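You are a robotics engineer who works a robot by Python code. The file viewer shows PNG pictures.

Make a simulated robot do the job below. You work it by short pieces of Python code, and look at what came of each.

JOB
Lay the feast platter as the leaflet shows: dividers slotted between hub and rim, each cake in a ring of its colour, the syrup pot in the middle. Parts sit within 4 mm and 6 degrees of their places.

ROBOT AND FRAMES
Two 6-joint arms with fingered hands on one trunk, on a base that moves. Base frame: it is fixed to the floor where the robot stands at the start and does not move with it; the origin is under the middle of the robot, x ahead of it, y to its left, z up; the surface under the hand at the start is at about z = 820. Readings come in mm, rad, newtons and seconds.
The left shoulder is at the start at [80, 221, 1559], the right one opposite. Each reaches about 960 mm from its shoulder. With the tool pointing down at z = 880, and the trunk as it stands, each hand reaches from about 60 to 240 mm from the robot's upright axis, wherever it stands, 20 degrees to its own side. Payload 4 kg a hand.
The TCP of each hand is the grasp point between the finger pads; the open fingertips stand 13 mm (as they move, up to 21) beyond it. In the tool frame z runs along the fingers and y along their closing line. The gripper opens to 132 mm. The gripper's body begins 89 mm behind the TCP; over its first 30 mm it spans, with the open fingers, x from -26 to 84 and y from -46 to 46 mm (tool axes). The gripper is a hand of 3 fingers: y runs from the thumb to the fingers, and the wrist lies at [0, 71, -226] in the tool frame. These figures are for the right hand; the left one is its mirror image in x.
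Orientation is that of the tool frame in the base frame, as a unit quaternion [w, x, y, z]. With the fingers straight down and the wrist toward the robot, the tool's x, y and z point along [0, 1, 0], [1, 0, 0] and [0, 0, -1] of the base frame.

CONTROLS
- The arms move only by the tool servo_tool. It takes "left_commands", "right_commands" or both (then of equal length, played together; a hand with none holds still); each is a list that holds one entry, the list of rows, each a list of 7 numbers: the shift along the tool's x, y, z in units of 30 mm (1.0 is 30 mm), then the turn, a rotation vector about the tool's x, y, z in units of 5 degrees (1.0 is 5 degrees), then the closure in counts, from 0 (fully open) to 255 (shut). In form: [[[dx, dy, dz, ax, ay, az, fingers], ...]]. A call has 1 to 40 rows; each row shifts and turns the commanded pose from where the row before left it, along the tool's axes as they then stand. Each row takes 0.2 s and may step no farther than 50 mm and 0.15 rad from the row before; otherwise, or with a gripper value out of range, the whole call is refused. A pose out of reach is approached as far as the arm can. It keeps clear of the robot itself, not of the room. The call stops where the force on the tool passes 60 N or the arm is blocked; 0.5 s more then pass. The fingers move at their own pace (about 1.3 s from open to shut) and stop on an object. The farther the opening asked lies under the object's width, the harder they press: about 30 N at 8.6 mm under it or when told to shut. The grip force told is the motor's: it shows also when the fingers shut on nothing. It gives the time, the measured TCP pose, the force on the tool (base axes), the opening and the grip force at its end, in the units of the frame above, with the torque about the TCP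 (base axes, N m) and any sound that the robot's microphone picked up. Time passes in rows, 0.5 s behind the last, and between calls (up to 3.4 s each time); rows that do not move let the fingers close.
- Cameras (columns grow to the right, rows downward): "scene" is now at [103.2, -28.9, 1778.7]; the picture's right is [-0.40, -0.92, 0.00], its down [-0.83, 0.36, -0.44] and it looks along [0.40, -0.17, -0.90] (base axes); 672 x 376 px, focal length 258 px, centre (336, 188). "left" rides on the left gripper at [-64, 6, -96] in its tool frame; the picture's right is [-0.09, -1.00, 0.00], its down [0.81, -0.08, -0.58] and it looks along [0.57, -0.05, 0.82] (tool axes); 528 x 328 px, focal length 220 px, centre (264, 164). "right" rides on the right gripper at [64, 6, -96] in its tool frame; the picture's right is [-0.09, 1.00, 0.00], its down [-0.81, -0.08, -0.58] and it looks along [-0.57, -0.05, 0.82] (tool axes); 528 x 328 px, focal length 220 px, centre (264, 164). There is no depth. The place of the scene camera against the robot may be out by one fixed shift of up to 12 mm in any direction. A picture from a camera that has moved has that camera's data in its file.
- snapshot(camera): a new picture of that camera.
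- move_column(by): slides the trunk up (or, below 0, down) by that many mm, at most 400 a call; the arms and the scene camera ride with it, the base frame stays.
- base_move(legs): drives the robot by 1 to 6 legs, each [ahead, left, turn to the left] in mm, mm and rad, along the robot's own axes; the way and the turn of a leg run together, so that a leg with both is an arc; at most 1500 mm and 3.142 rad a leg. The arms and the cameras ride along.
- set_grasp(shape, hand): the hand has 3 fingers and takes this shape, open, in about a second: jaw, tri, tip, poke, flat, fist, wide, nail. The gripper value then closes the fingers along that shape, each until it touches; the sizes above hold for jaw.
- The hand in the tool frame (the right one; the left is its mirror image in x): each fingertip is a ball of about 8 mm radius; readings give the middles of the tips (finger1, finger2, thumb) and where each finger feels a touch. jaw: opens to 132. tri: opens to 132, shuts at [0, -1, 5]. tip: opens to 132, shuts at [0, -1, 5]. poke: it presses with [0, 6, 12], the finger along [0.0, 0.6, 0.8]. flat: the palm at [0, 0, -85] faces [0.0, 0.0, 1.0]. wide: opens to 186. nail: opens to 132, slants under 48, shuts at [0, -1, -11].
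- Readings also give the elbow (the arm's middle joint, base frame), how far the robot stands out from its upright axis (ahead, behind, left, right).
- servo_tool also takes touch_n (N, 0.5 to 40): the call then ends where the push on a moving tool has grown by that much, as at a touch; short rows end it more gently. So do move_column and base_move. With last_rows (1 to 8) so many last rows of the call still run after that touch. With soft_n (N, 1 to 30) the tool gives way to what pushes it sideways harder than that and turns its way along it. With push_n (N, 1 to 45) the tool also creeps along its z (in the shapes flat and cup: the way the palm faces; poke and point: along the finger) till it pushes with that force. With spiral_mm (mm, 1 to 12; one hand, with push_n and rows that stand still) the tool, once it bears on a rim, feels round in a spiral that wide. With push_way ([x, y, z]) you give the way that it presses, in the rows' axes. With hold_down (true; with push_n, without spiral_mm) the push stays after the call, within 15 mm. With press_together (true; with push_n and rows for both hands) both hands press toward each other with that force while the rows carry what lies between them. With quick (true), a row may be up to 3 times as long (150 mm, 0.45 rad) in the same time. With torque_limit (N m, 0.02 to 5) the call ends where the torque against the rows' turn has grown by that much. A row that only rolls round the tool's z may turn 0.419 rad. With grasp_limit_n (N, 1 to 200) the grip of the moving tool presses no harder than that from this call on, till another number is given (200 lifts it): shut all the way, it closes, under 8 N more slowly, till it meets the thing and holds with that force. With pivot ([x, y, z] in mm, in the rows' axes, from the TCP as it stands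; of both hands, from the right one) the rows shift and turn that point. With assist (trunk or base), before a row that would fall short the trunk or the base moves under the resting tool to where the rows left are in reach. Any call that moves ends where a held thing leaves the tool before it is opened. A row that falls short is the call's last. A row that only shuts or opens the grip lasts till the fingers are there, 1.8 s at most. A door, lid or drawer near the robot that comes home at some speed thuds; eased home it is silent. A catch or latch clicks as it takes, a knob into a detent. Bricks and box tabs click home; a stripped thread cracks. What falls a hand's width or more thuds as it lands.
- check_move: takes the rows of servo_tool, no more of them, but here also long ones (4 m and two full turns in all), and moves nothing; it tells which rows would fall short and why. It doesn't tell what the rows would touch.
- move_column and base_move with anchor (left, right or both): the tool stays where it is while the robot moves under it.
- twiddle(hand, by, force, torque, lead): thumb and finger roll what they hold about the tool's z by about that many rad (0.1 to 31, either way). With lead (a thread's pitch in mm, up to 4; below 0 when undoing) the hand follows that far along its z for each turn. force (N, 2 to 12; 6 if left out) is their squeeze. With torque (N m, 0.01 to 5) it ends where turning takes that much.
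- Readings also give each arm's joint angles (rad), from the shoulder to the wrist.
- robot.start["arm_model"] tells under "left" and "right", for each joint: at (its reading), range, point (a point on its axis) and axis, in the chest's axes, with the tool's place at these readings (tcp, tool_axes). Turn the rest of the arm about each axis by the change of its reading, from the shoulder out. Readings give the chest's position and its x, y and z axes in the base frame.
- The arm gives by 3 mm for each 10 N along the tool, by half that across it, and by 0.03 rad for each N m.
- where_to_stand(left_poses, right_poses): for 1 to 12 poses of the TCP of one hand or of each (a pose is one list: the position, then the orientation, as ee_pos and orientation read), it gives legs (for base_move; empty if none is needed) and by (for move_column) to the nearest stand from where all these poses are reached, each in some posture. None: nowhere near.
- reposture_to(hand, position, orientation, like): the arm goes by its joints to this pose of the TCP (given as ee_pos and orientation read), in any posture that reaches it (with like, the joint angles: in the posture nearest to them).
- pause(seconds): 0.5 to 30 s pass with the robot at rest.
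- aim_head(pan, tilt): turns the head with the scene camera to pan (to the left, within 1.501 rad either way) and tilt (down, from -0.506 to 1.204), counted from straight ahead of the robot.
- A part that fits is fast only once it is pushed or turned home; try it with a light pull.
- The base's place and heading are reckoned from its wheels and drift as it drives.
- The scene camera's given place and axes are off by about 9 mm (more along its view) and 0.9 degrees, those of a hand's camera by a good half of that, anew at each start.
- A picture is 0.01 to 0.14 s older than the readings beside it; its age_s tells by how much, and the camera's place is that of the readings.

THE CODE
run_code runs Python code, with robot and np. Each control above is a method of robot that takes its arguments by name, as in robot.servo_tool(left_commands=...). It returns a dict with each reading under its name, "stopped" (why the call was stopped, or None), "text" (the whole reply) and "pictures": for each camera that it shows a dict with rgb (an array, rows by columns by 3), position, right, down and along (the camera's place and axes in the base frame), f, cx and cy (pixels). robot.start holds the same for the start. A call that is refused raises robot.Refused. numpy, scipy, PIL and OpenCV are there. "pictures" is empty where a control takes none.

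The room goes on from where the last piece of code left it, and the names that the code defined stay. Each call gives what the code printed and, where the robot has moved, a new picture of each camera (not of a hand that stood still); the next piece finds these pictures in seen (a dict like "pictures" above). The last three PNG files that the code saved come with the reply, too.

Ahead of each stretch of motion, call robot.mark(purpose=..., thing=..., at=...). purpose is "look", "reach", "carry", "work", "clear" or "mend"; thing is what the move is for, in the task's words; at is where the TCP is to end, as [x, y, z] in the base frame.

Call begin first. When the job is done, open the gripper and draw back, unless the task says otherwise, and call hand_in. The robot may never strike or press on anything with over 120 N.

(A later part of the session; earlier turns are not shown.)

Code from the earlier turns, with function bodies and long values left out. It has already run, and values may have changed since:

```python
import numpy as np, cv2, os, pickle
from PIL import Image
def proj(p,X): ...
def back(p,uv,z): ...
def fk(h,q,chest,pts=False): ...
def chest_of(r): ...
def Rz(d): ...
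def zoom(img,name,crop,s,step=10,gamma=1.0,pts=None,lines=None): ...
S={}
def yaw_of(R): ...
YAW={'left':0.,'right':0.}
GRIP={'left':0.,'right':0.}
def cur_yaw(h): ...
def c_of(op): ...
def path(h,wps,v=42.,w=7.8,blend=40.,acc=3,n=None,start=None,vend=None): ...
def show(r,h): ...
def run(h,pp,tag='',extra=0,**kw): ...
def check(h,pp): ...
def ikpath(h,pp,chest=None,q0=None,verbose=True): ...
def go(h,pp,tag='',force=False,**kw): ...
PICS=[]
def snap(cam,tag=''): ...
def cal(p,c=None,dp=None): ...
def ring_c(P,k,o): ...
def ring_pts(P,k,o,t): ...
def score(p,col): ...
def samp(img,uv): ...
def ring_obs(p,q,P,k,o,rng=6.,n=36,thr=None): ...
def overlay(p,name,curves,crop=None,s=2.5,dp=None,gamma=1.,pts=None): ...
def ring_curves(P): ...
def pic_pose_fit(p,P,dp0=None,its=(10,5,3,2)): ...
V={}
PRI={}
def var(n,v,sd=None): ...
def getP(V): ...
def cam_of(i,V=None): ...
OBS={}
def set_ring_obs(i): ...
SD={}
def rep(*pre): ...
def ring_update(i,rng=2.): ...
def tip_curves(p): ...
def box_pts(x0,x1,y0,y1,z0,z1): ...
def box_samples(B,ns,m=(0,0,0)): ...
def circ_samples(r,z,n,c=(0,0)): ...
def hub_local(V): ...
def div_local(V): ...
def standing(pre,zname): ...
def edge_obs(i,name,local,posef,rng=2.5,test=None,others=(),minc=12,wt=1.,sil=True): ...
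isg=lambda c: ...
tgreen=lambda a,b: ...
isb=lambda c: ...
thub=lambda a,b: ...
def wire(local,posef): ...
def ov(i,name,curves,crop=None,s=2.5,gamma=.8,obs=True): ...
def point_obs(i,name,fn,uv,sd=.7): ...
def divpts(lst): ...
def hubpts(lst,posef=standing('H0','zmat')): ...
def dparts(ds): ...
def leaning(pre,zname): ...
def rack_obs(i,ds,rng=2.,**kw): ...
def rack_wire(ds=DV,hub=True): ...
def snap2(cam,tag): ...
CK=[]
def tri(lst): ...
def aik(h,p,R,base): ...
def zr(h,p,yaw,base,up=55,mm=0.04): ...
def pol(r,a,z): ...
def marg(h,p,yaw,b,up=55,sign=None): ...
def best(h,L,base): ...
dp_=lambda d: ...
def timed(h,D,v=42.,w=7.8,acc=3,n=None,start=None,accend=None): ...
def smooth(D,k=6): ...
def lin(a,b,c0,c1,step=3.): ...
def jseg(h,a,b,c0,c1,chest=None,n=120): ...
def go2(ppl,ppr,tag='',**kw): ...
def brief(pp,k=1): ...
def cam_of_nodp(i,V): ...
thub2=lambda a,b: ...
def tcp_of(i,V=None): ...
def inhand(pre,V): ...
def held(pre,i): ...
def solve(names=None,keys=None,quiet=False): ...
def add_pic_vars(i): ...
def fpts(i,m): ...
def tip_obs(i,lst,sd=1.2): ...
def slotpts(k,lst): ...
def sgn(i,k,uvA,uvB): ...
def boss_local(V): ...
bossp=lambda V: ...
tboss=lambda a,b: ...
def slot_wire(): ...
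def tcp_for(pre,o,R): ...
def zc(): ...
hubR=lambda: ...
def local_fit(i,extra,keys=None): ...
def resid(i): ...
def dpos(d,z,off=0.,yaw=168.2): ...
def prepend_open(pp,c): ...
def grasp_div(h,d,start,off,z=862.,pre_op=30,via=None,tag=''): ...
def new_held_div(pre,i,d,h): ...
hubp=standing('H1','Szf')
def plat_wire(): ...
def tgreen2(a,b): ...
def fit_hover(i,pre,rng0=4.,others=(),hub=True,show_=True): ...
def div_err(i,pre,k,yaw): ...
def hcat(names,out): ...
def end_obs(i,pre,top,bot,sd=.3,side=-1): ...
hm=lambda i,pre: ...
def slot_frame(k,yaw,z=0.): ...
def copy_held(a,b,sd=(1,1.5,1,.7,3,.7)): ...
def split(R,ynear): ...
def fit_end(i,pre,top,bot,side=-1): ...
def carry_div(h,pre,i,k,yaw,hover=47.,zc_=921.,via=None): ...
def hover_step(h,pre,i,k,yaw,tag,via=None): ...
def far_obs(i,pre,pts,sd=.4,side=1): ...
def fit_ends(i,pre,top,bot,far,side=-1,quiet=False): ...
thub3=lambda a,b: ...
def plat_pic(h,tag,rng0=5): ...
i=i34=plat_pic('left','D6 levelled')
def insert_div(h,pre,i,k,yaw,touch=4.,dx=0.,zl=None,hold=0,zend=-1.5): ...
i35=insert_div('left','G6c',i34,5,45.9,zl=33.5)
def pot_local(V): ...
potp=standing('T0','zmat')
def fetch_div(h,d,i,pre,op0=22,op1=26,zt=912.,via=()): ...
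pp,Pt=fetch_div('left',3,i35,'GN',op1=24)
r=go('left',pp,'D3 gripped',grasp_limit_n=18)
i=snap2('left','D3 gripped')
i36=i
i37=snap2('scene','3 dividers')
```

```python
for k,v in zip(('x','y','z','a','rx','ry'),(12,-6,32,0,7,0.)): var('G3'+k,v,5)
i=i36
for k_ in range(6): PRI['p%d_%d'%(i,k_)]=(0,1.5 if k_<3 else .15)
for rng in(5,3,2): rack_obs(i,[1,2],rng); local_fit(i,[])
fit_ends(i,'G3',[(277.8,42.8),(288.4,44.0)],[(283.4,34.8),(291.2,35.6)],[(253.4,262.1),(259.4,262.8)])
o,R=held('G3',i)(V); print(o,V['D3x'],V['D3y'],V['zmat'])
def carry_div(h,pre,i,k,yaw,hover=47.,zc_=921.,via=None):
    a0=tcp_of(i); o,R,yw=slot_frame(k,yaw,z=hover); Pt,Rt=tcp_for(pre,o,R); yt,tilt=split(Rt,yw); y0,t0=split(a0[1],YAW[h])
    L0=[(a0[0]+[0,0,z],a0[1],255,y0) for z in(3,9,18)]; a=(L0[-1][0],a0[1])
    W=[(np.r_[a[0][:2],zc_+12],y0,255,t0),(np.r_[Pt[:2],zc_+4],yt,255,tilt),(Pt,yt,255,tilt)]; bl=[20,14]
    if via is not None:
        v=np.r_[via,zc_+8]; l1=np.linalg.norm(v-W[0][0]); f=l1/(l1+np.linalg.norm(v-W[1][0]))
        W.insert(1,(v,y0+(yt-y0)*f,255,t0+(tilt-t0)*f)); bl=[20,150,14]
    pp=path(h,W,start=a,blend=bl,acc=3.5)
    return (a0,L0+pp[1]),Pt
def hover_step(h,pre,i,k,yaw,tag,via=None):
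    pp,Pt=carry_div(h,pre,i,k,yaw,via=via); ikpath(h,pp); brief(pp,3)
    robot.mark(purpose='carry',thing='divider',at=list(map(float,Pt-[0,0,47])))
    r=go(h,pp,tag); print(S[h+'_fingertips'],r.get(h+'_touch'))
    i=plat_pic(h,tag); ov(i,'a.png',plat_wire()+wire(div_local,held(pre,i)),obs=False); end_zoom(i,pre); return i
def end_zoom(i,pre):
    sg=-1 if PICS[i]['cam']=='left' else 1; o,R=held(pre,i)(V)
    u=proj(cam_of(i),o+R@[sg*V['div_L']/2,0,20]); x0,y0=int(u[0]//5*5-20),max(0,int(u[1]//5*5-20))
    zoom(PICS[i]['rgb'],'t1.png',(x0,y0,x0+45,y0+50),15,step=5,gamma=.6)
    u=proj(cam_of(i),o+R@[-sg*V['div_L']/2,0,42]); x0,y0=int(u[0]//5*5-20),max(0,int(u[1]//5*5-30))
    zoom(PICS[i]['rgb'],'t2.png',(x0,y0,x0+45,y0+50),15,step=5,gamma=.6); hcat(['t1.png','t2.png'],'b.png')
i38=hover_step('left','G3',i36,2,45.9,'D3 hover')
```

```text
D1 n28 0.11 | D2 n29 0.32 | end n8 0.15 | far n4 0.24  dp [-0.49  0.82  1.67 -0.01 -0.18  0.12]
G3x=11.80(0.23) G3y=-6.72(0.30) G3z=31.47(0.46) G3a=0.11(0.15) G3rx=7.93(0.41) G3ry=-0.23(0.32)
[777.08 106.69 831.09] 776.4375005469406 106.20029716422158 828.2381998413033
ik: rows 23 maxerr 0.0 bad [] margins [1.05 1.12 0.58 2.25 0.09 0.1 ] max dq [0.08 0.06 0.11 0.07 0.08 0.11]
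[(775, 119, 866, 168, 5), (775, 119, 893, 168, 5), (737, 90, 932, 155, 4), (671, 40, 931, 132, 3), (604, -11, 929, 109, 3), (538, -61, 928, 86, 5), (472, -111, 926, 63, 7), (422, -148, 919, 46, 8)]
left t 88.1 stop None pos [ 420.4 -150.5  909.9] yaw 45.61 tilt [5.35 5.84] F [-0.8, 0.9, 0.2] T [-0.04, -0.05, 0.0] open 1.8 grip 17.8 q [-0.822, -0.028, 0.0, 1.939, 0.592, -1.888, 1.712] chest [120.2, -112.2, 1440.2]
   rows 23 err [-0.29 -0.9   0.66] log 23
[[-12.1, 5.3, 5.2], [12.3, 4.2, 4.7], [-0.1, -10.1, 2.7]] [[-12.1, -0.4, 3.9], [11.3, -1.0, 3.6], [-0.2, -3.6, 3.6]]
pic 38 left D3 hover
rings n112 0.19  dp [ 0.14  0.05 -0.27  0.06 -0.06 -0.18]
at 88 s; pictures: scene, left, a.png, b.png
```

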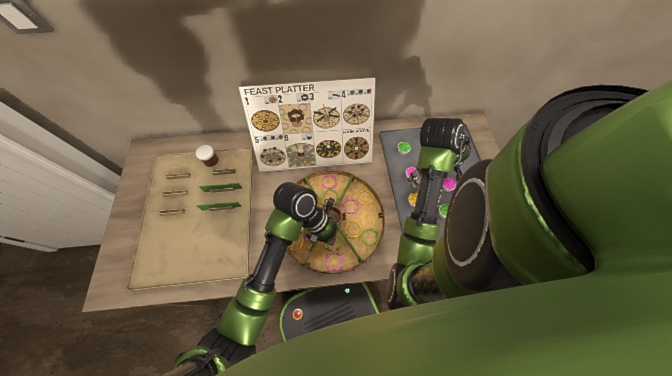

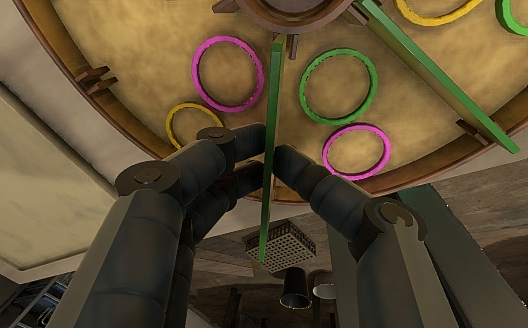

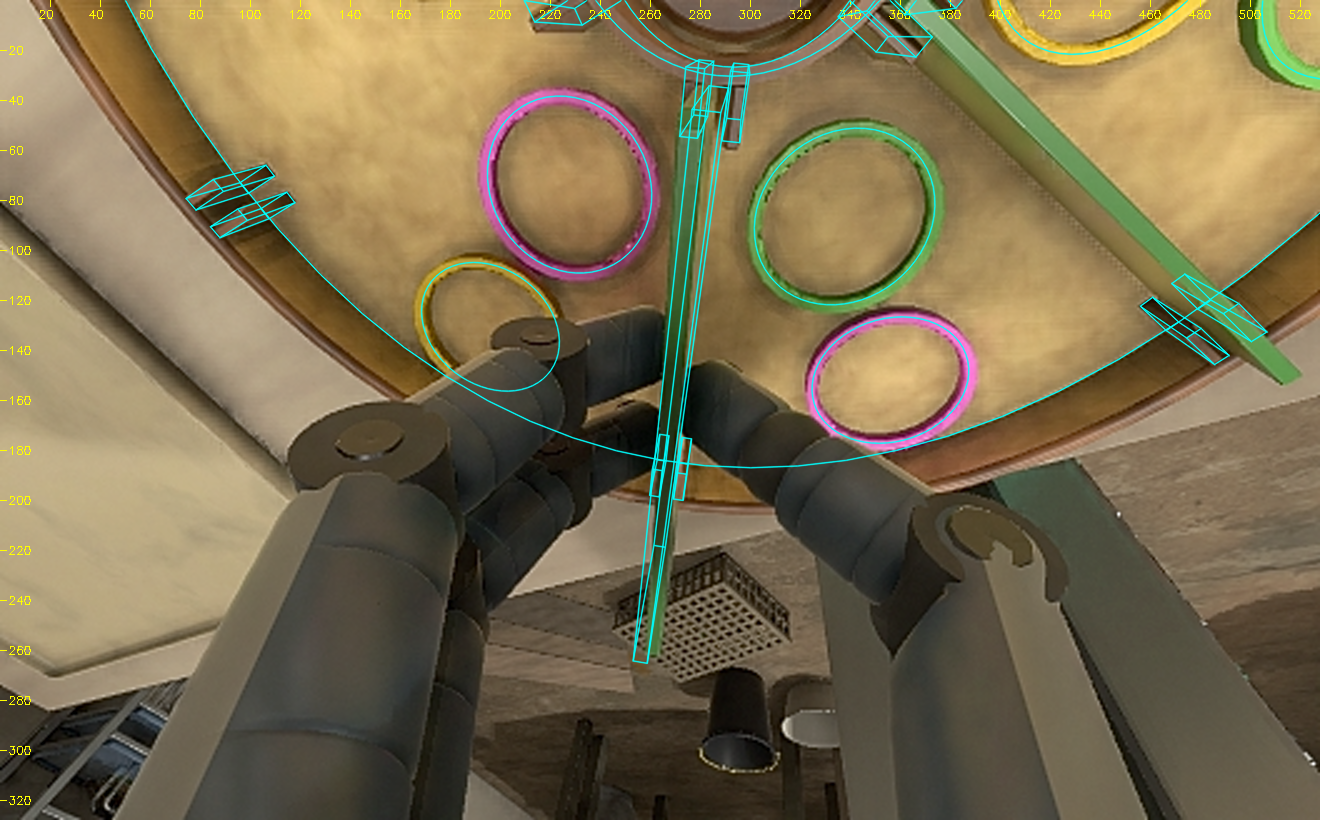

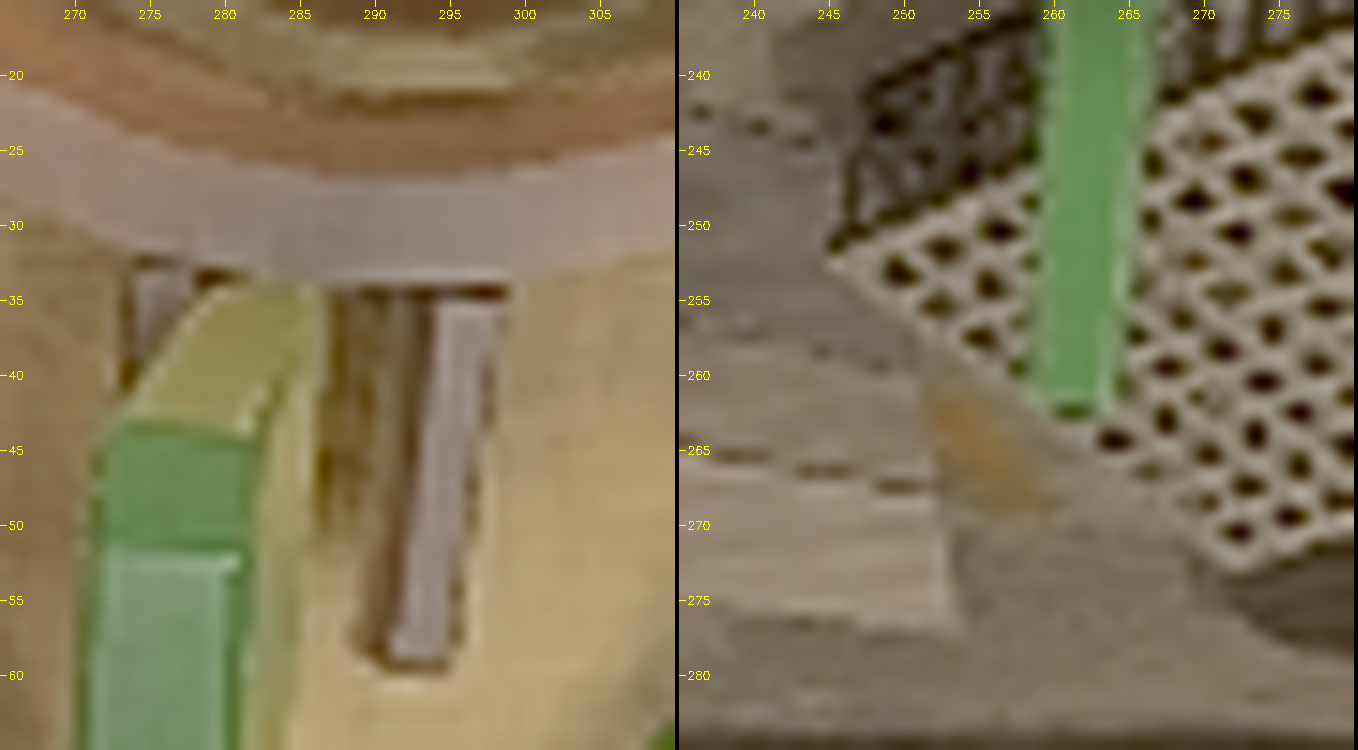

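```python
i=i38
fit_ends(i,'G3',[(271.8,42.7),(282.3,43.9)],[(278.6,33.9),(286.4,34.6)],[(258.3,262.2),(264.3,262.7)])
def hub_top_obs(i,circle,fins,k,sd=.3):
    """circle: pixels on the top outer edge; fins: (pixel, radius) on the middle line of a fin's top"""
    q=cam_of(i); c=np.array([V['H1x'],V['H1y'],V['Szf']+V['hub_h']]); A=[];Lc=[]
    for uv in circle:
        X=back(q,np.array(uv,float),c[2])-c; t=np.arctan2(X[1],X[0]); e=np.array([np.cos(t),np.sin(t),0])
        tg=proj(q,c+36*e+np.cross([0,0,1],e))-proj(q,c+36*e); n=np.array([tg[1],-tg[0]]); n/=np.linalg.norm(n)
        A.append((*uv,*n)); Lc.append(('c',36*e))
    Rk=Rz(V['H1a']+60*k)
    for uv in fins:
        X=Rk.T@(back(q,np.array(uv,float),c[2])-c); l=np.array([X[0],np.sign(X[1])*5.4,0])
        tg=proj(q,c+Rk@(l+[1,0,0]))-proj(q,c+Rk@l); n=np.array([tg[1],-tg[0]]); n/=np.linalg.norm(n)
        A.append((*uv,*n)); Lc.append(('f',l))
    def fn(V):
        c=np.array([V['H1x'],V['H1y'],V['Szf']+V['hub_h']]); Rk=Rz(V['H1a']+60*k)
        return np.array([c+(l if t=='c' else Rk@l) for t,l in Lc])
    OBS[(i,'hubtop')]=(fn,np.array(A),np.full(len(A),1/2.))
    for n_,s in(('H1x',1),('H1y',1),('H1a',.5)): PRI[n_]=(V[n_],s)
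    OBS[(i,'hubtop')]=(fn,np.array(A),np.full(len(A),1/1.)); solve(['H1x','H1y','H1a'],[(i,'hubtop')],quiet=True)
    print('hub offset',V['H1x']-V['Pcx'],V['H1y']-V['Pcy'],V['H1a']-V['Pth']-30); resid(i); OBS.pop((i,'hubtop'))
OBS.pop((23,'hub1'),None)
hub_top_obs(i,[(266,28.3),(275,31.8),(281,33.0),(290,33.9),(298,33.8),(307,32.0)],[(275.9,34),(275.6,37),(296.3,37),(293.3,58)],2)
div_err(i,'G3',2,45.9)
ov(i,'a.png',wire(hub_local,hubp)+wire(div_local,held('G3',i)),(200,0,390,70),7,gamma=.6,obs=False)
```

```text
rings n112 0.19 | end n8 0.27 | far n4 0.22  dp [ 0.14  0.05 -0.27  0.06 -0.06 -0.18]
G3x=11.49(0.23) G3y=-7.08(0.30) G3z=31.40(0.46) G3a=2.50(0.15) G3rx=7.50(0.42) G3ry=-0.76(0.32)
hub offset -0.691205209713587 0.30134374835975564 0.3798130482321014
rings n112 0.19 | end n8 0.27 | far n4 0.22 | hubtop n10 0.11  dp [ 0.14  0.05 -0.27  0.06 -0.06 -0.18]
near bottom [-1.43 -1.36 48.11] far bottom [-1.52  3.69 46.74] mid top [-1.07  1.45 47.43]
at 88 s; pictures: a.png
```

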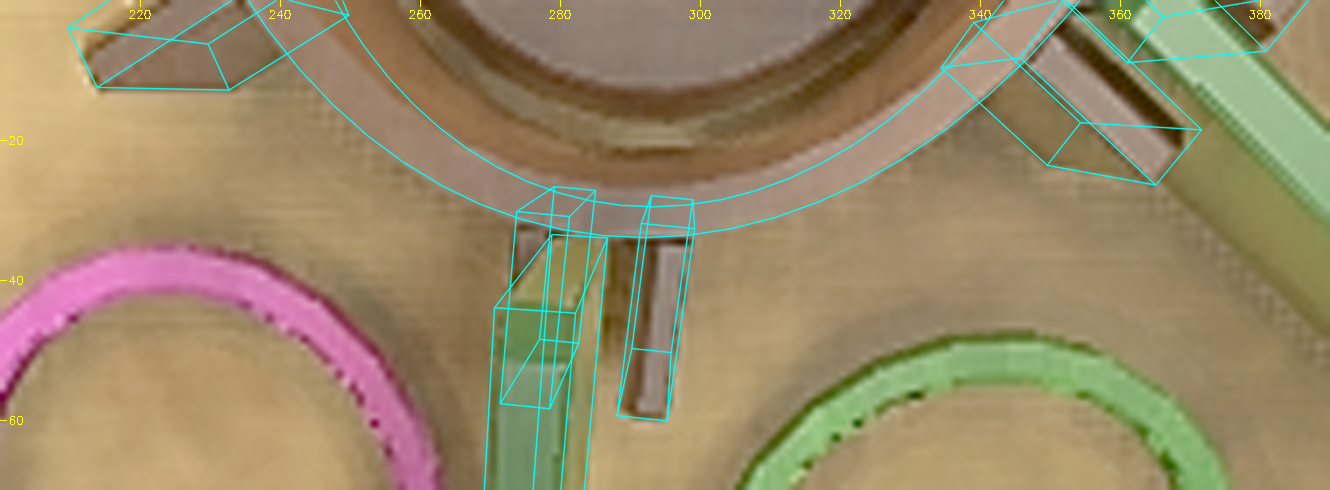

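```python
i39=insert_div('left','G3',i38,2,45.9,dx=.15)
```

```text
ik: rows 12 maxerr 0.0 bad [] margins [1.05 1.11 0.64 2.26 0.09 1.32] max dq [0.   0.   0.01 0.   0.01 0.01]
left t 91.3 stop stopped in row 12 (left hand): the force on the tool changed by as much as was asked; the commanded pose now lies on the row's line, as far along as the tool got pos [ 421.1 -149.6  863.3] yaw 43.24 tilt [4.88 5.24] F [0.0, -0.2, 0.3] T [-0.02, -0.03, -0.05] open 2.1 grip 17.9 q [-0.812, -0.04, 0.0, 1.812, 0.586, -1.801, 1.597] chest [120.3, -112.3, 1440.2]
   rows 12 err [ 0.88 -0.7   2.7 ] log 24
[[-12.4, 6.3, 4.1], [12.3, 4.2, 4.7], [-0.1, -10.1, 2.7]] [[-11.7, -0.4, 4.3], [11.0, -1.3, 4.1], [0.3, -3.6, 4.4]]
pic 39 left seated 2
rings n62 0.15  dp [-0.19 -0.31 -0.31  0.08 -0.02 -0.06]
near bottom [-1.18  0.28  0.55] far bottom [-1.17  0.22  0.09] mid top [-1.04  0.05  0.32]
at 91 s; pictures: scene, left, a.png
```

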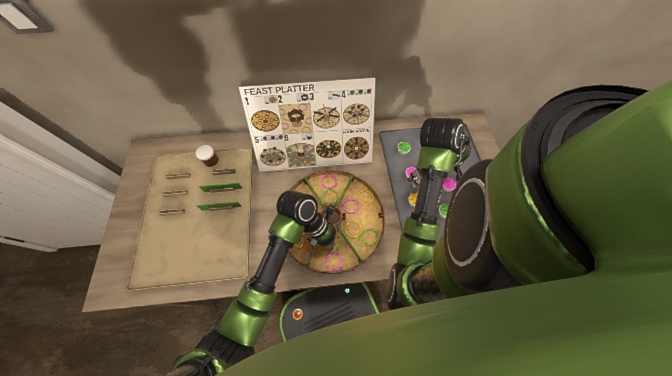

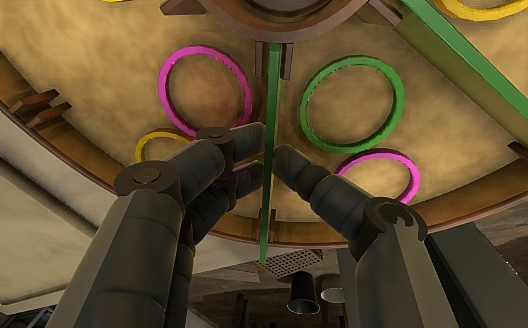

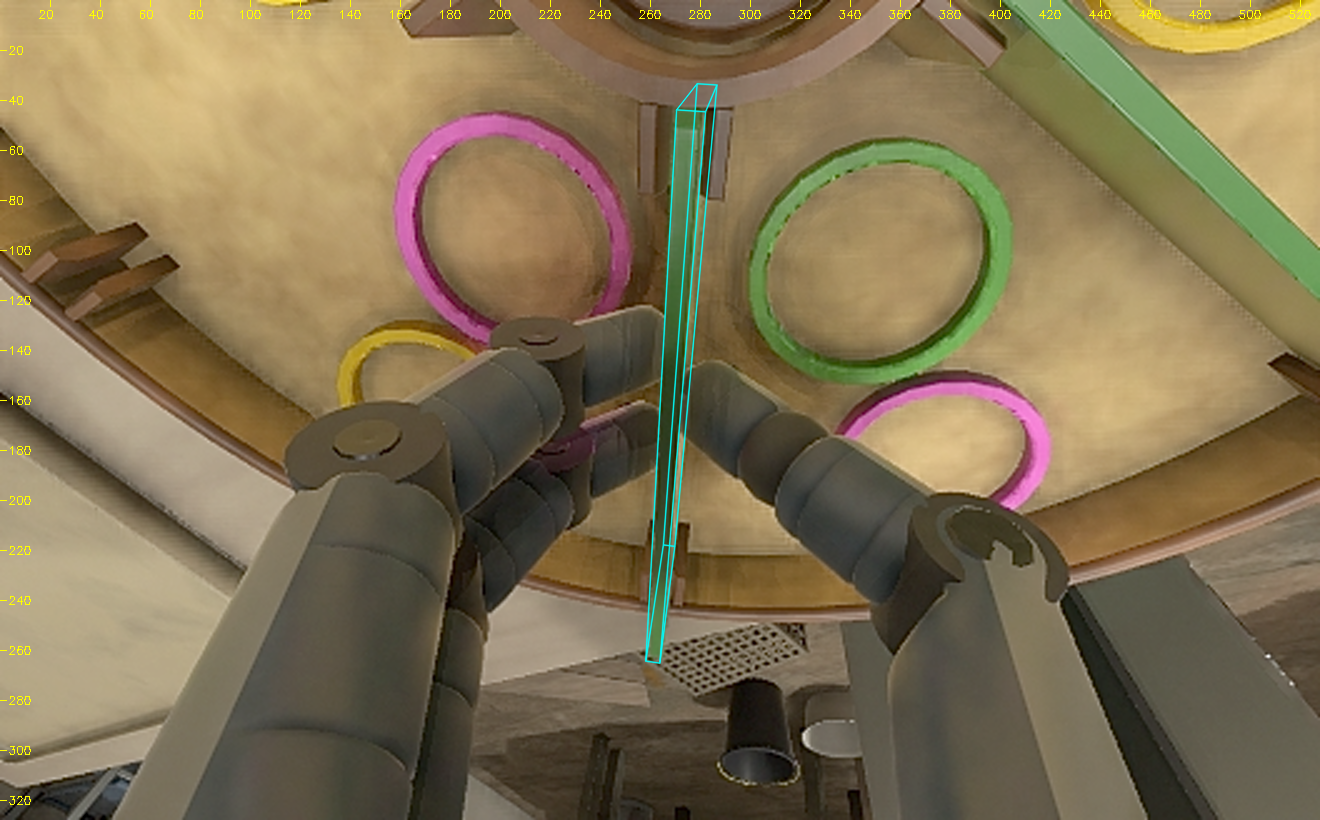

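```python
zoom(PICS[27]['rgb'],'t1.png',(450,200,528,275),8,gamma=.8); zoom(PICS[23]['rgb'],'t2.png',(425,215,528,328),6,gamma=.8); hcat(['t1.png','t2.png'],'a.png')
zoom(PICS[16]['rgb'],'b.png',(130,35,330,255),4.6,gamma=.8)
# finger outline in the tool frame at several openings (left hand), on the planes x=0 (thumb) and x=-12 (finger)
def tool_plane(i,x0,name,res=.12):
    q=cam_of(i); P,R=tcp_of(i); ys=np.arange(80,-80,-res); zs=np.arange(-70,25,res); Z,Y=np.meshgrid(zs,ys,indexing='ij')
    X=np.where(Y>0,x0,0.); W=P+np.stack([X,Y,Z],-1)@R.T; uv=proj(q,W).astype(np.float32)-.5
    im=cv2.remap((255*(PICS[i]['rgb']/255.)**.6).astype(np.uint8),uv[...,0],uv[...,1],cv2.INTER_CUBIC)
    for y in range(-70,71,10):
        for z in range(-60,21,10):
            c,r=int((80-y)/res),int((z+70)/res); cv2.drawMarker(im,(c,r),(0,255,255),cv2.MARKER_CROSS,6,1)
            if z==-60: cv2.putText(im,str(y),(c-10,15),0,.45,(255,255,0),1)
            if y==70: cv2.putText(im,str(z),(3,r+4),0,.45,(255,255,0),1)
    Image.fromarray(im).save(name)
tool_plane(20,-12,'t1.png',.16); tool_plane(7,-12,'t2.png',.16)
Image.fromarray(np.vstack([np.array(Image.open(n)) for n in('t1.png','t2.png')])).save('c.png'); os.remove('t1.png'); os.remove('t2.png')
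```

```text
at 91 s; pictures: a.png, b.png, c.png
```

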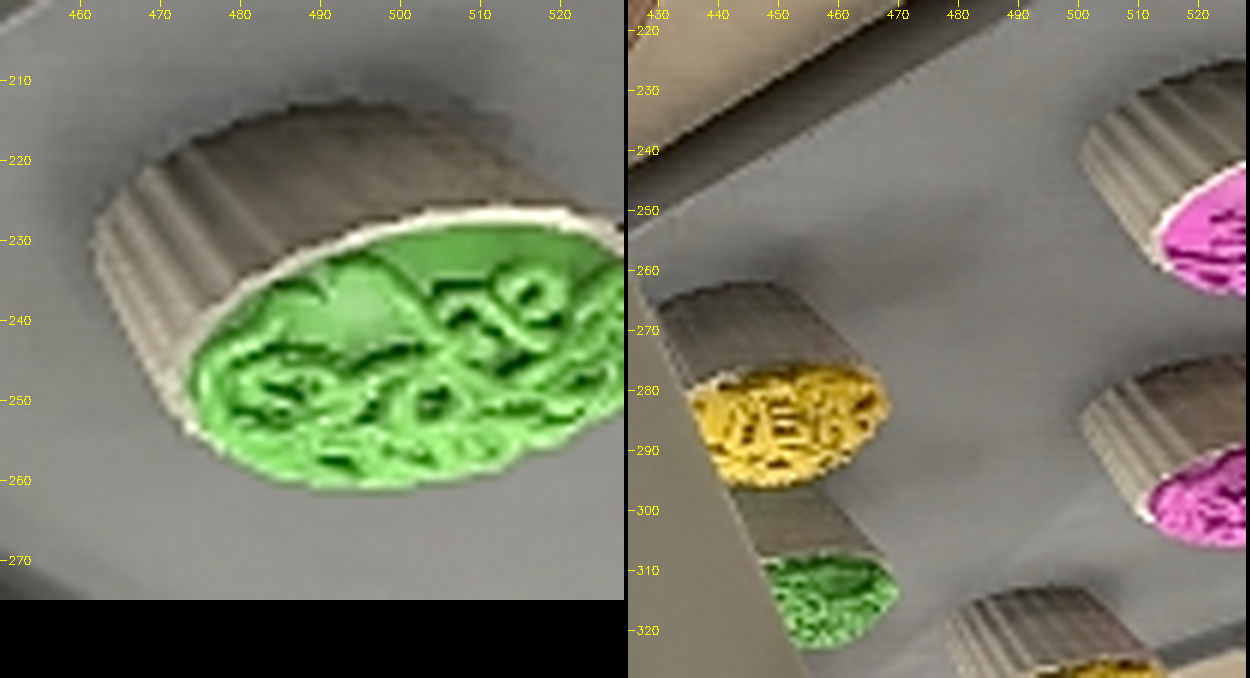

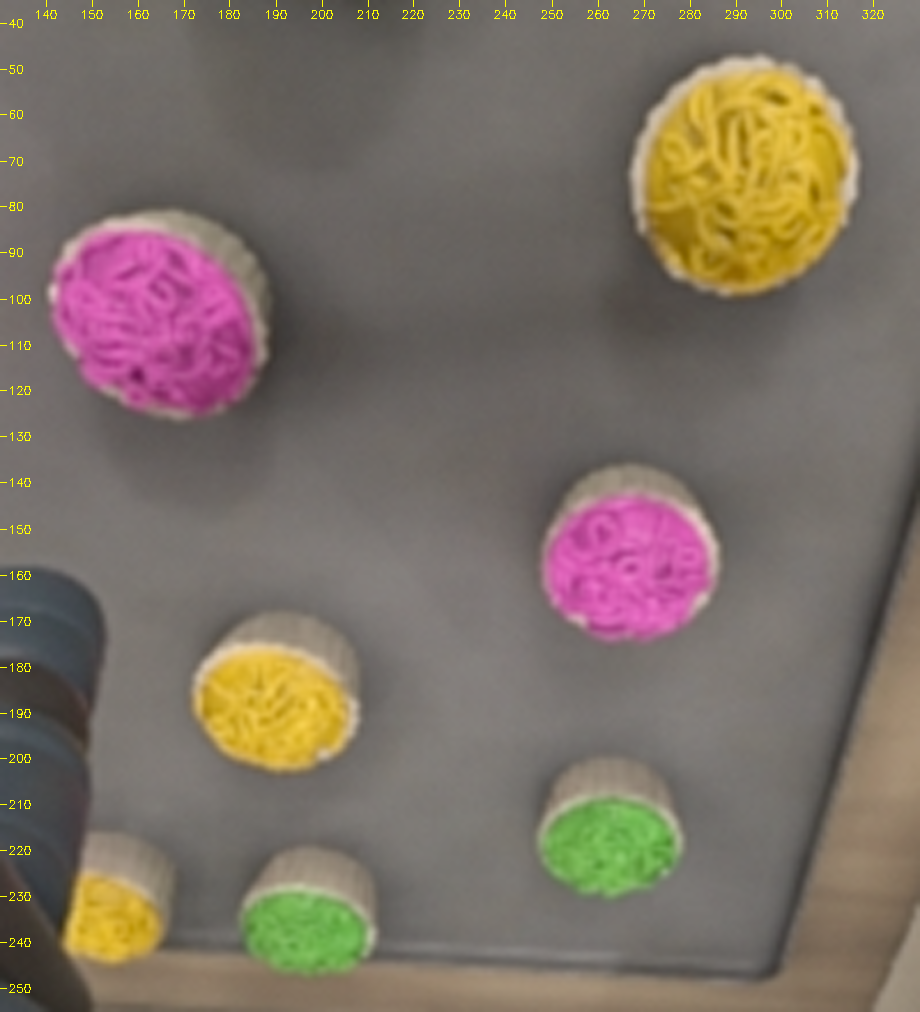

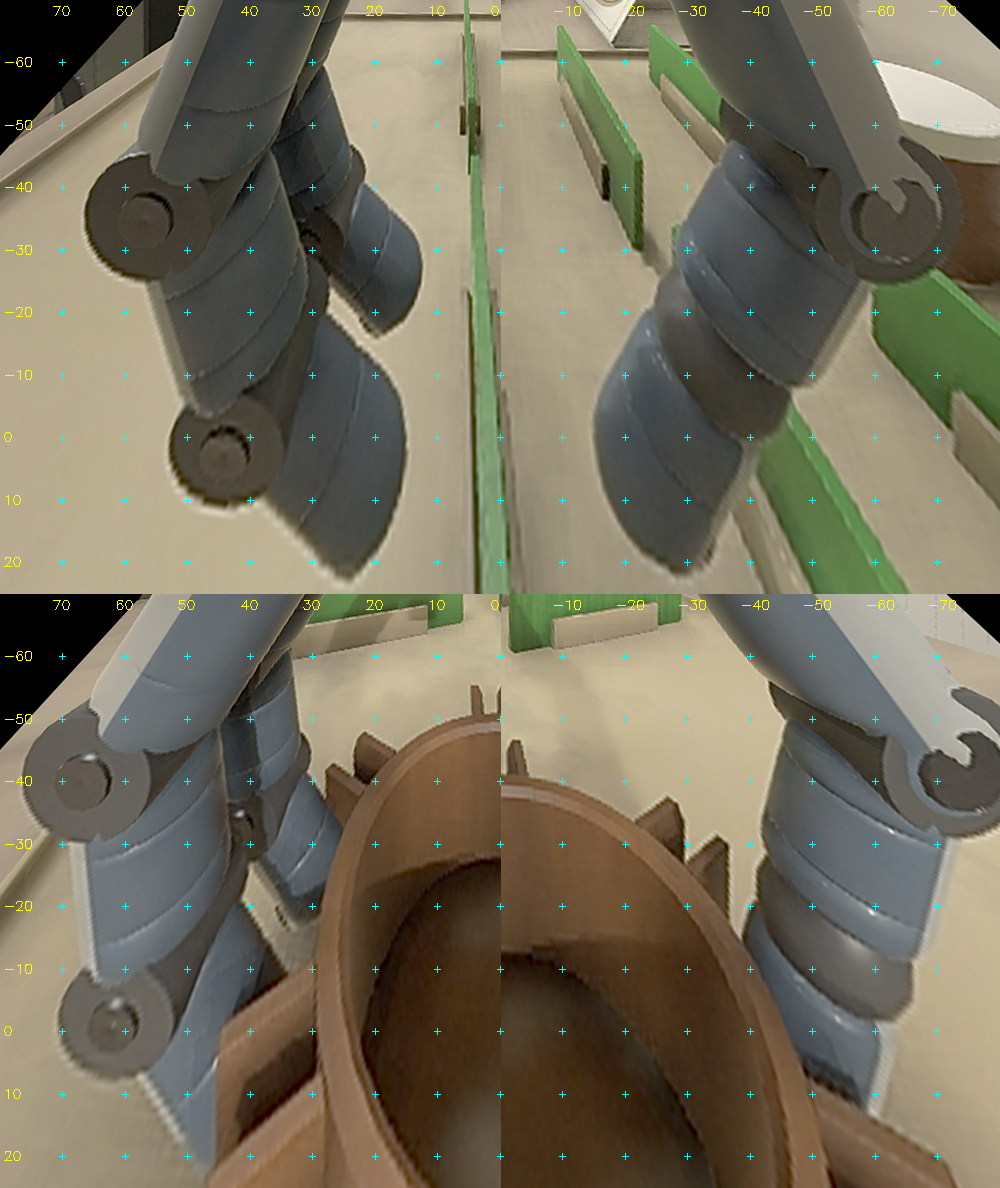

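```python
for k,v,s in(('rb',20,3),('rt',22,3),('h',24,5),('rd',19,3),('hd',30,5)): var('ck_'+k,v,s)
var('ztray',827,5)
CKC=[c[0] for c in CK]
for j,c in enumerate(CK):
    X=Rz(V['e0_2'])@(np.array([c[1],c[2],0])-[500,-200,0])+[500+V['e0_0'],-200+V['e0_1'],0]
    var('K%dx'%j,X[0],15); var('K%dy'%j,X[1],15); var('K%da'%j,0,.01)
def cake_local(V):
    a,ta=circ_samples(V['ck_rb'],0,36); b,_=circ_samples(V['ck_rt'],V['ck_h'],36); c,_=circ_samples(V['ck_rd'],V['ck_hd'],36)
    return [np.r_[b,a],np.r_[c,b]],np.r_[a,b,c],np.r_[ta,ta,ta]
cakep=lambda j:standing('K%d'%j,'ztray')
def cake_wire(js=range(12)): return sum([wire(cake_local,cakep(j)) for j in js],[])
ov(16,'a.png',cake_wire(),(90,0,340,260),3.8,obs=False); ov(10,'b.png',cake_wire(),(90,60,290,260),4.8,obs=False)
ov(27,'t1.png',cake_wire(),(450,200,528,275),7,obs=False); ov(23,'t2.png',cake_wire(),(425,215,528,328),6,obs=False); hcat(['t1.png','t2.png'],'c.png')
```

```text
at 91 s; pictures: a.png, b.png, c.png
```

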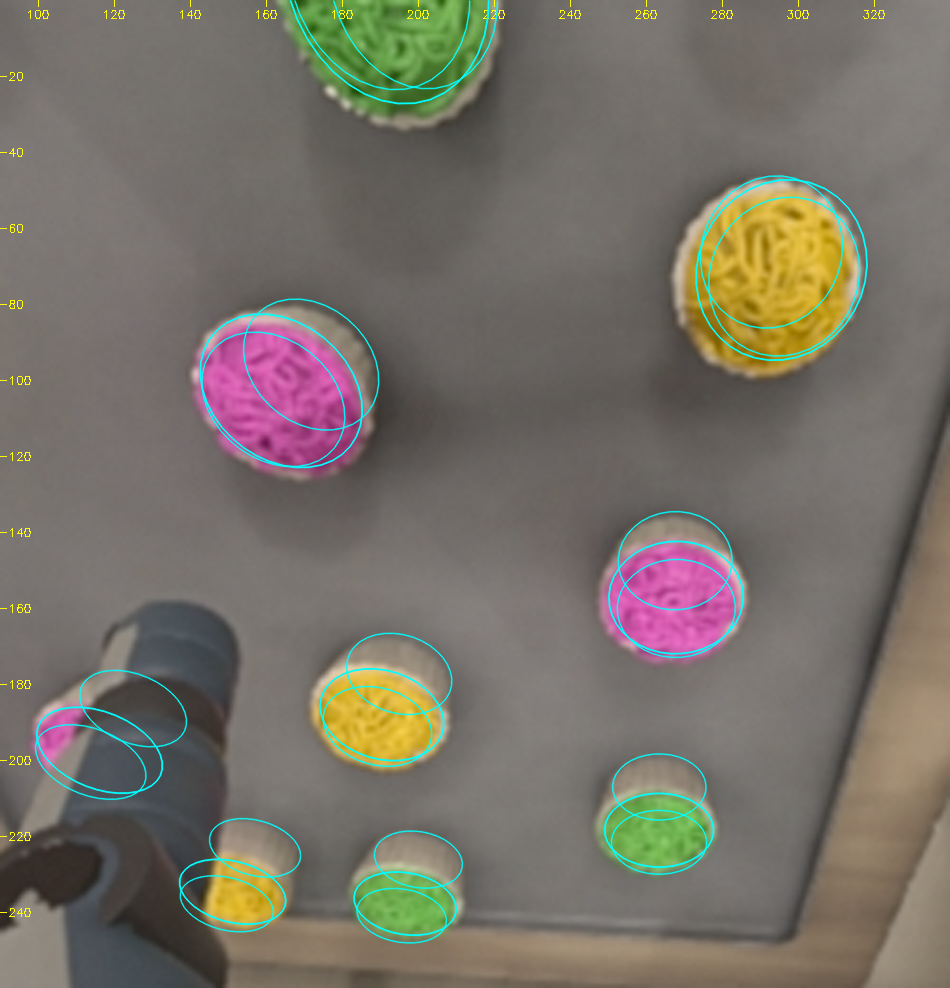

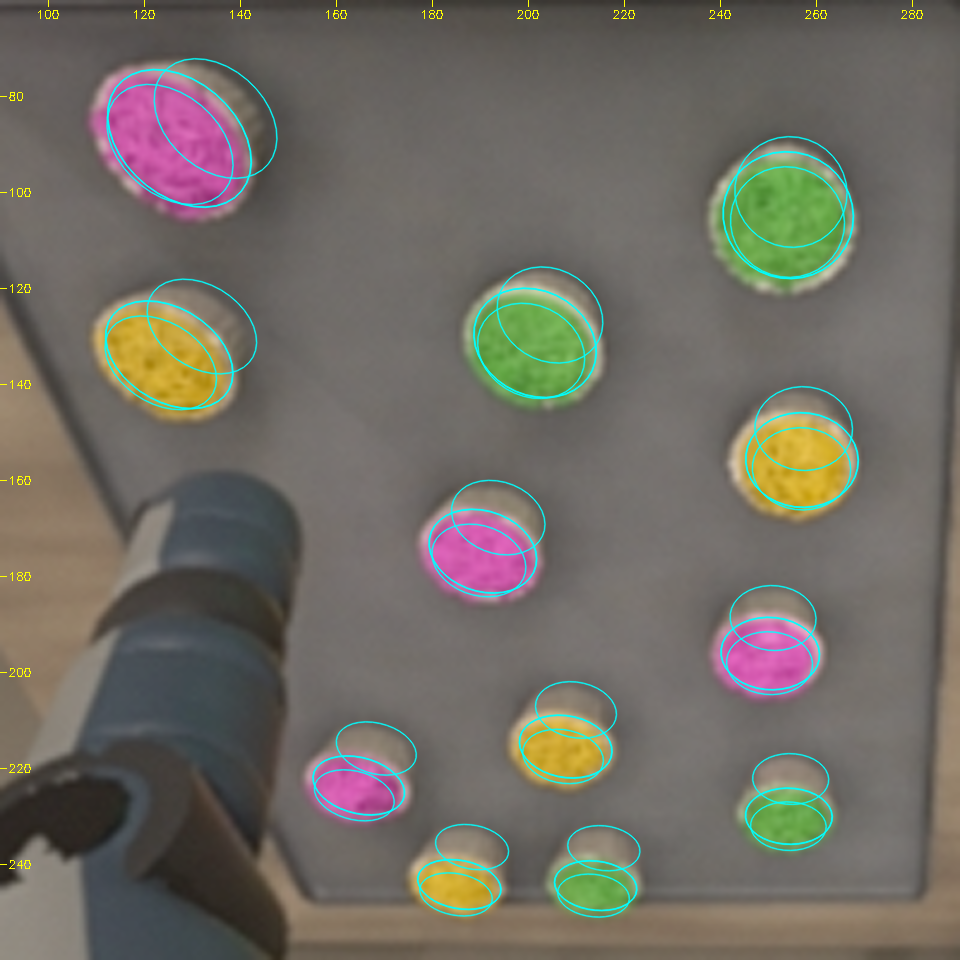

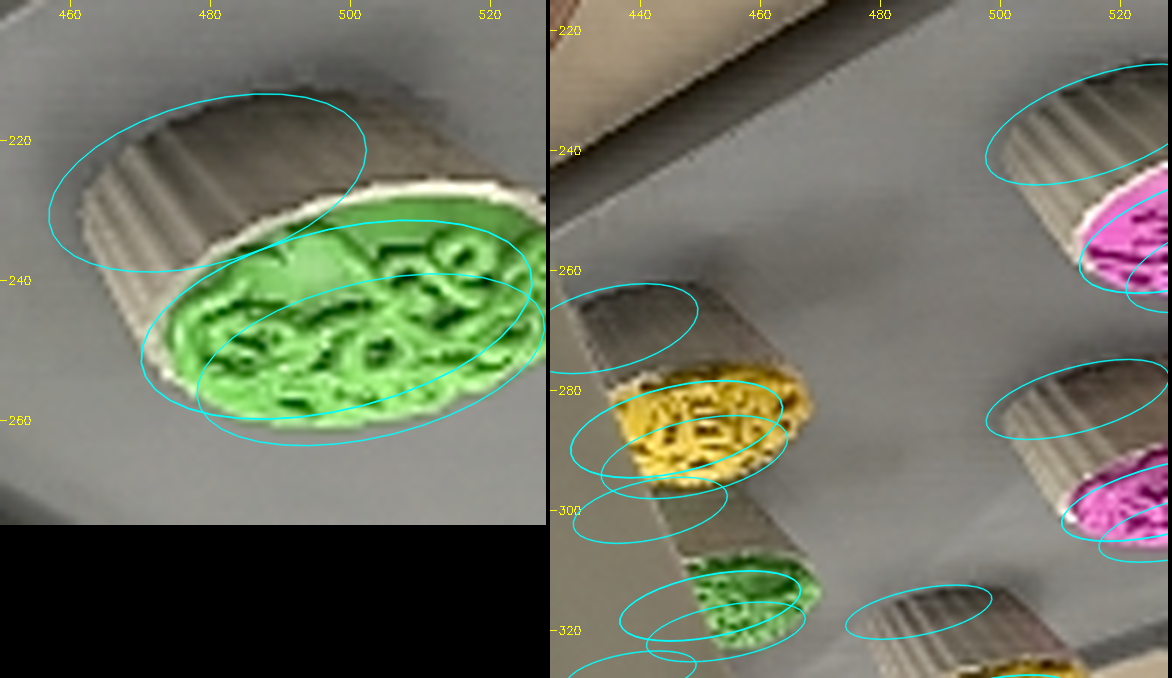

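```python
def is_tray(c): return abs(c[0]-c[2])<.12*c.mean()+4 and c[0]>=c[2]-6 and c.mean()>70
tcake=lambda a,b: is_tray(b) and (a[0]-a[2]>8 or a[1]-a[2]>15 or a[0]-a[1]>30)
V['ck_rt']=23.5; V['ck_h']=22; V['ck_hd']=27; V['ck_rd']=20
for j in range(12): V['K%dy'%j]-=2; V['K%dx'%j]+=1
def cake_obs(i,js,rng=2.5):
    out=[]
    for j in js:
        oth=[cakep(k)(V)[0]+B for k in js if k!=j for B in cake_local(V)[0]]
        out.append(edge_obs(i,'K%d'%j,cake_local,cakep(j),rng,tcake,others=oth,minc=3,wt=.7))
    return out
cn=[n for n in V if n.startswith(('K','ck_','ztray'))]
for it,rng in enumerate((3.5,2.5,2,1.8)):
    for j in(3,10,13,16,23,27): o=cake_obs(j,range(12),rng*(1.6 if j in(27,) else 1))
    solve(cn,[k for k in OBS if k[1][0]=='K'],quiet=True); rep('ck_','ztray')
for k in [k for k in OBS if k[1] in('end','far','held')]: OBS.pop(k)
import time; t0=time.time(); solve(quiet=True); print(time.time()-t0)
rep('ck_','ztray','left','right','P','Szf','zmat','D1','D2')
for j in range(12): print(j,CKC[j],'%.1f %.1f (%.1f %.1f)'%(V['K%dx'%j],V['K%dy'%j],SD['K%dx'%j],SD['K%dy'%j]))
ov(16,'a.png',cake_wire(),(90,0,340,260),3.8); ov(27,'t1.png',cake_wire(),(450,200,528,275),7); ov(23,'t2.png',cake_wire(),(425,215,528,328),6); hcat(['t1.png','t2.png'],'c.png')
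```

```text
ck_rb=20.55(0.14) ck_rt=24.81(0.08) ck_h=19.97(0.26) ck_rd=21.97(0.30) ck_hd=24.14(0.40)
ztray=827.70(0.16)
ck_rb=20.85(0.14) ck_rt=24.90(0.07) ck_h=19.67(0.25) ck_rd=22.90(0.22) ck_hd=23.01(0.35)
ztray=827.90(0.16)
ck_rb=20.84(0.14) ck_rt=24.90(0.07) ck_h=19.68(0.25) ck_rd=23.60(0.19) ck_hd=22.13(0.34)
ztray=827.89(0.17)
ck_rb=20.85(0.14) ck_rt=24.91(0.07) ck_h=19.74(0.24) ck_rd=24.25(0.13) ck_hd=21.13(0.30)
ztray=827.90(0.16)
1.9615933895111084
ck_rb=20.87(0.15) ck_rt=24.91(0.08) ck_h=19.84(0.26) ck_rd=24.26(0.14) ck_hd=21.25(0.31)
ztray=827.91(1.12)
left0=-1.40(0.23) left1=-1.76(0.61) left2=1.96(0.90) left3=0.23(0.03) left4=0.31(0.04) left5=0.61(0.04) left6=-0.16(0.09)
right0=0.70(0.32) right1=-4.01(0.65) right2=-8.42(0.97) right3=0.27(0.06) right4=-0.00(0.06) right5=0.10(0.06) right6=0.09(0.16)
Pcx=485.64(0.22) Pcy=-215.11(0.26) Pz=833.55(1.08) Pth=-14.17(0.05) PR1=82.01(0.08) PR2=141.13(0.14) Prr=25.35(0.03)
Szf=830.18(1.10)
zmat=828.34(1.08)
D1x=639.40(0.31) D1y=133.97(0.33) D1a=78.24(0.09) D1l=-0.21(0.18)
D2x=707.91(0.33) D2y=119.63(0.35) D2a=78.40(0.08) D2l=-0.08(0.16)
0 p 603.5 -767.8 (0.6 0.8)
1 p 557.3 -545.7 (0.4 0.4)
2 p 477.6 -649.8 (0.5 0.5)
3 p 297.5 -682.2 (0.7 0.7)
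4 g 703.8 -678.0 (0.6 0.6)
5 g 668.5 -563.1 (0.5 0.5)
6 g 390.5 -593.2 (0.5 0.5)
7 g 363.8 -493.2 (0.4 0.4)
8 y 687.9 -751.4 (0.7 0.8)
9 y 597.3 -657.7 (0.5 0.6)
10 y 459.9 -511.4 (0.4 0.4)
11 y 368.4 -729.1 (0.6 0.7)
at 91 s; pictures: a.png, c.png
```

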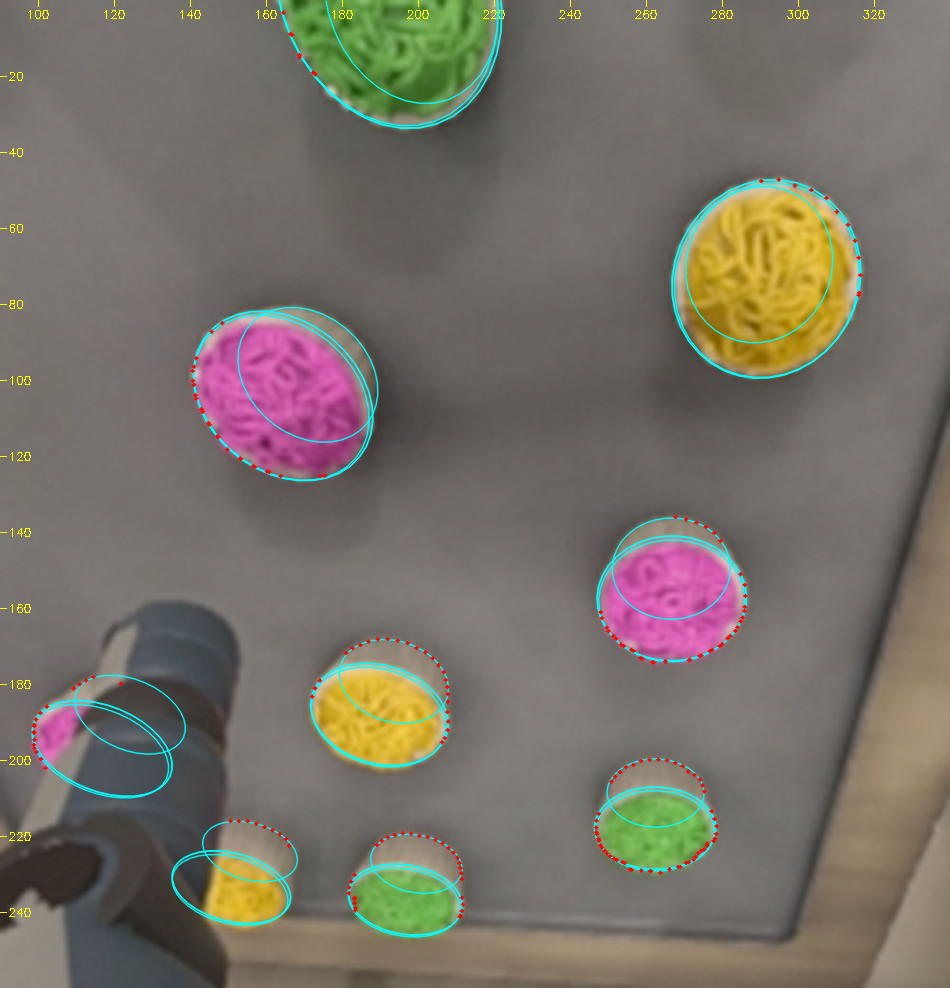

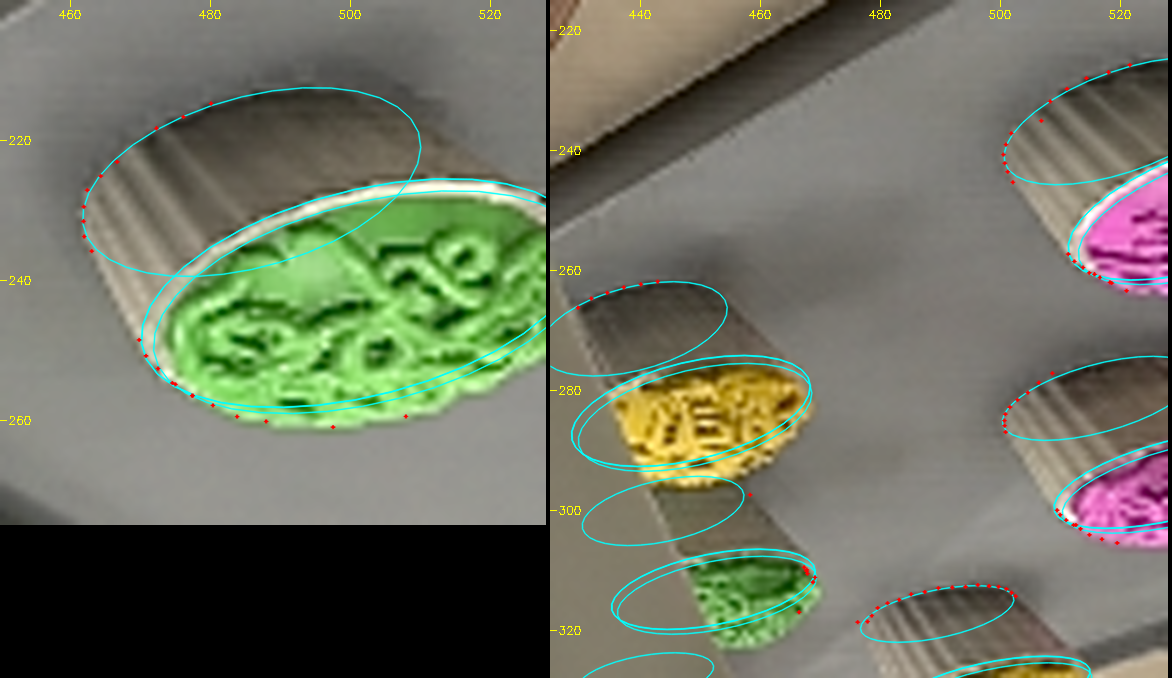

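```python
iR=plat_pic('right','waiting')
a=tcp_of(i39); y0,t0=split(a[1],YAW['left']); GRIP['left']=c_of(22)
ppl=path('left',[(np.r_[a[0][:2],915],y0,c_of(22),t0),((690,380,945),150,c_of(90))],start=a,blend=22,acc=4); ppl=prepend_open(ppl,c_of(22)); ikpath('left',ppl); brief(ppl,3)
for k,v in zip(('x','y','z','a','rx','ry'),(-10.0,-3.3,32.0,0,5.5,0.)): var('GR'+k,v,1)
o,Rd=standing('D1','zmat')(V); Pt,Rt=tcp_for('GR',o,Rd@Rz(180)); yw,tl=split(Rt,168); print(Pt,yw,tl)
ar=tcp_of(iR)
ppr=path('right',[((540,-250,945),128,c_of(70)),(np.r_[Pt[:2],915],yw,c_of(28),tl),(Pt,yw,c_of(28),tl)],start=ar,blend=[120,22],acc=4.5)
ppr=(ppr[0],[(ar[0],ar[1],0,89.5)]*3+ppr[1]+[ppr[1][-1],(*ppr[1][-1][:2],255,yw)]); Q,E,m=ikpath('right',ppr); brief(ppr,3)
Ql=ikpath('left',ppl,verbose=False)[0]
def segs(h,q):
    p,R,P=fk(h,q,chest_of(S),True); pts=[P[1],P[3],P[5],p]; return np.concatenate([np.linspace(pts[k],pts[k+1],10) for k in range(3)])
print('arm gap',[int(np.linalg.norm(segs('left',Ql[min(k,len(Ql)-1)])[5:,None]-segs('right',Q[k])[None,5:],axis=2).min()) for k in range(len(Q))])
```

```text
pic 40 right waiting
rings n88 0.31  dp [ 0.12  0.23 -0.84 -0.15  0.09  0.08]
ik: rows 20 maxerr 0.0 bad [] margins [1.06 1.05 0.53 2.17 0.08 0.92] max dq [0.13 0.07 0.09 0.02 0.06 0.05]
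[(421, -150, 862, 43, 7), (428, -135, 915, 46, 7), (484, -27, 922, 68, 6), (539, 82, 928, 90, 4), (594, 191, 934, 112, 3), (649, 299, 940, 134, 1), (686, 372, 945, 148, 0)]
[637.15 124.23 860.51] 168.24438196210266 [0.02 0.09 0.  ]
ik: rows 27 maxerr 0.0 bad [] margins [1.08 0.9  0.27 2.17 0.23 0.72] max dq [0.14 0.1  0.16 0.02 0.09 0.05]
[(476, -541, 980, 90, 0), (478, -532, 979, 91, 0), (495, -454, 969, 101, 0), (521, -336, 955, 117, 0), (549, -219, 943, 131, 1), (578, -103, 933, 144, 2), (609, 14, 924, 156, 4), (636, 120, 908, 168, 5), (637, 124, 861, 168, 5)]
arm gap [288, 286, 283, 294, 332, 365, 389, 403, 407, 407, 403, 391, 377, 362, 346, 330, 312, 293, 273, 252, 230, 213, 213, 216, 218, 218, 218]
at 91 s; pictures: none, as the robot has not moved
```

```python
robot.mark(purpose='reach',thing='divider',at=list(map(float,Pt)))
r=go2(ppl,ppr,'D1 gripped',grasp_limit_n=15); print(S['right_fingertips'],r.get('right_touch'))
i=i41=snap2('right','D1 gripped'); i42=snap2('left','waiting'); i43=snap2('scene','4 dividers'); add_pic_vars(i)
for k in('x','y','z','a','rx','ry'): var('G1'+k,V['GR'+k],5)
ov(i,'a.png',rack_wire([1,2],hub=False)+wire(pot_local,potp)); end_zoom(i,'G1'); ov(i42,'c.png',rack_wire([1,2],hub=False)+wire(pot_local,potp))
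```

```text
left t 100.0 stop None pos [690.5 381.6 944.8] yaw 150.00 tilt [0.2  0.11] F [-0.6, -0.6, 0.0] T [0.0, -0.01, 0.0] open 91.6 grip 0.1 q [0.48, 0.456, 0.0, 1.379, 0.614, -1.487, 2.093] chest [121.7, -109.1, 1441.2]
   rows 27 err [ 0.5  1.6 -0.2]
right t 100.0 stop None pos [638.9 124.3 860.3] yaw 168.22 tilt [-5.48  1.3 ] F [-0.3, -0.6, 0.5] T [0.01, 0.01, 0.01] open 2.7 grip 14.3 q [-0.789, 0.611, 0.0, 0.892, -0.559, -1.246, -1.932] chest [121.7, -109.1, 1441.2]
   rows 27 err [ 1.75  0.07 -0.21]
[[12.4, 7.6, 4.6], [-11.8, 7.4, 5.1], [0.1, -8.1, 2.2]] [[12.1, 0.5, 4.7], [-11.8, 0.7, 4.1], [0.2, -1.5, 3.4]]
pic 41 right D1 gripped
pic 42 left waiting
pic 43 scene 4 dividers
at 100 s; pictures: scene, right, left, a.png, b.png, c.png
```

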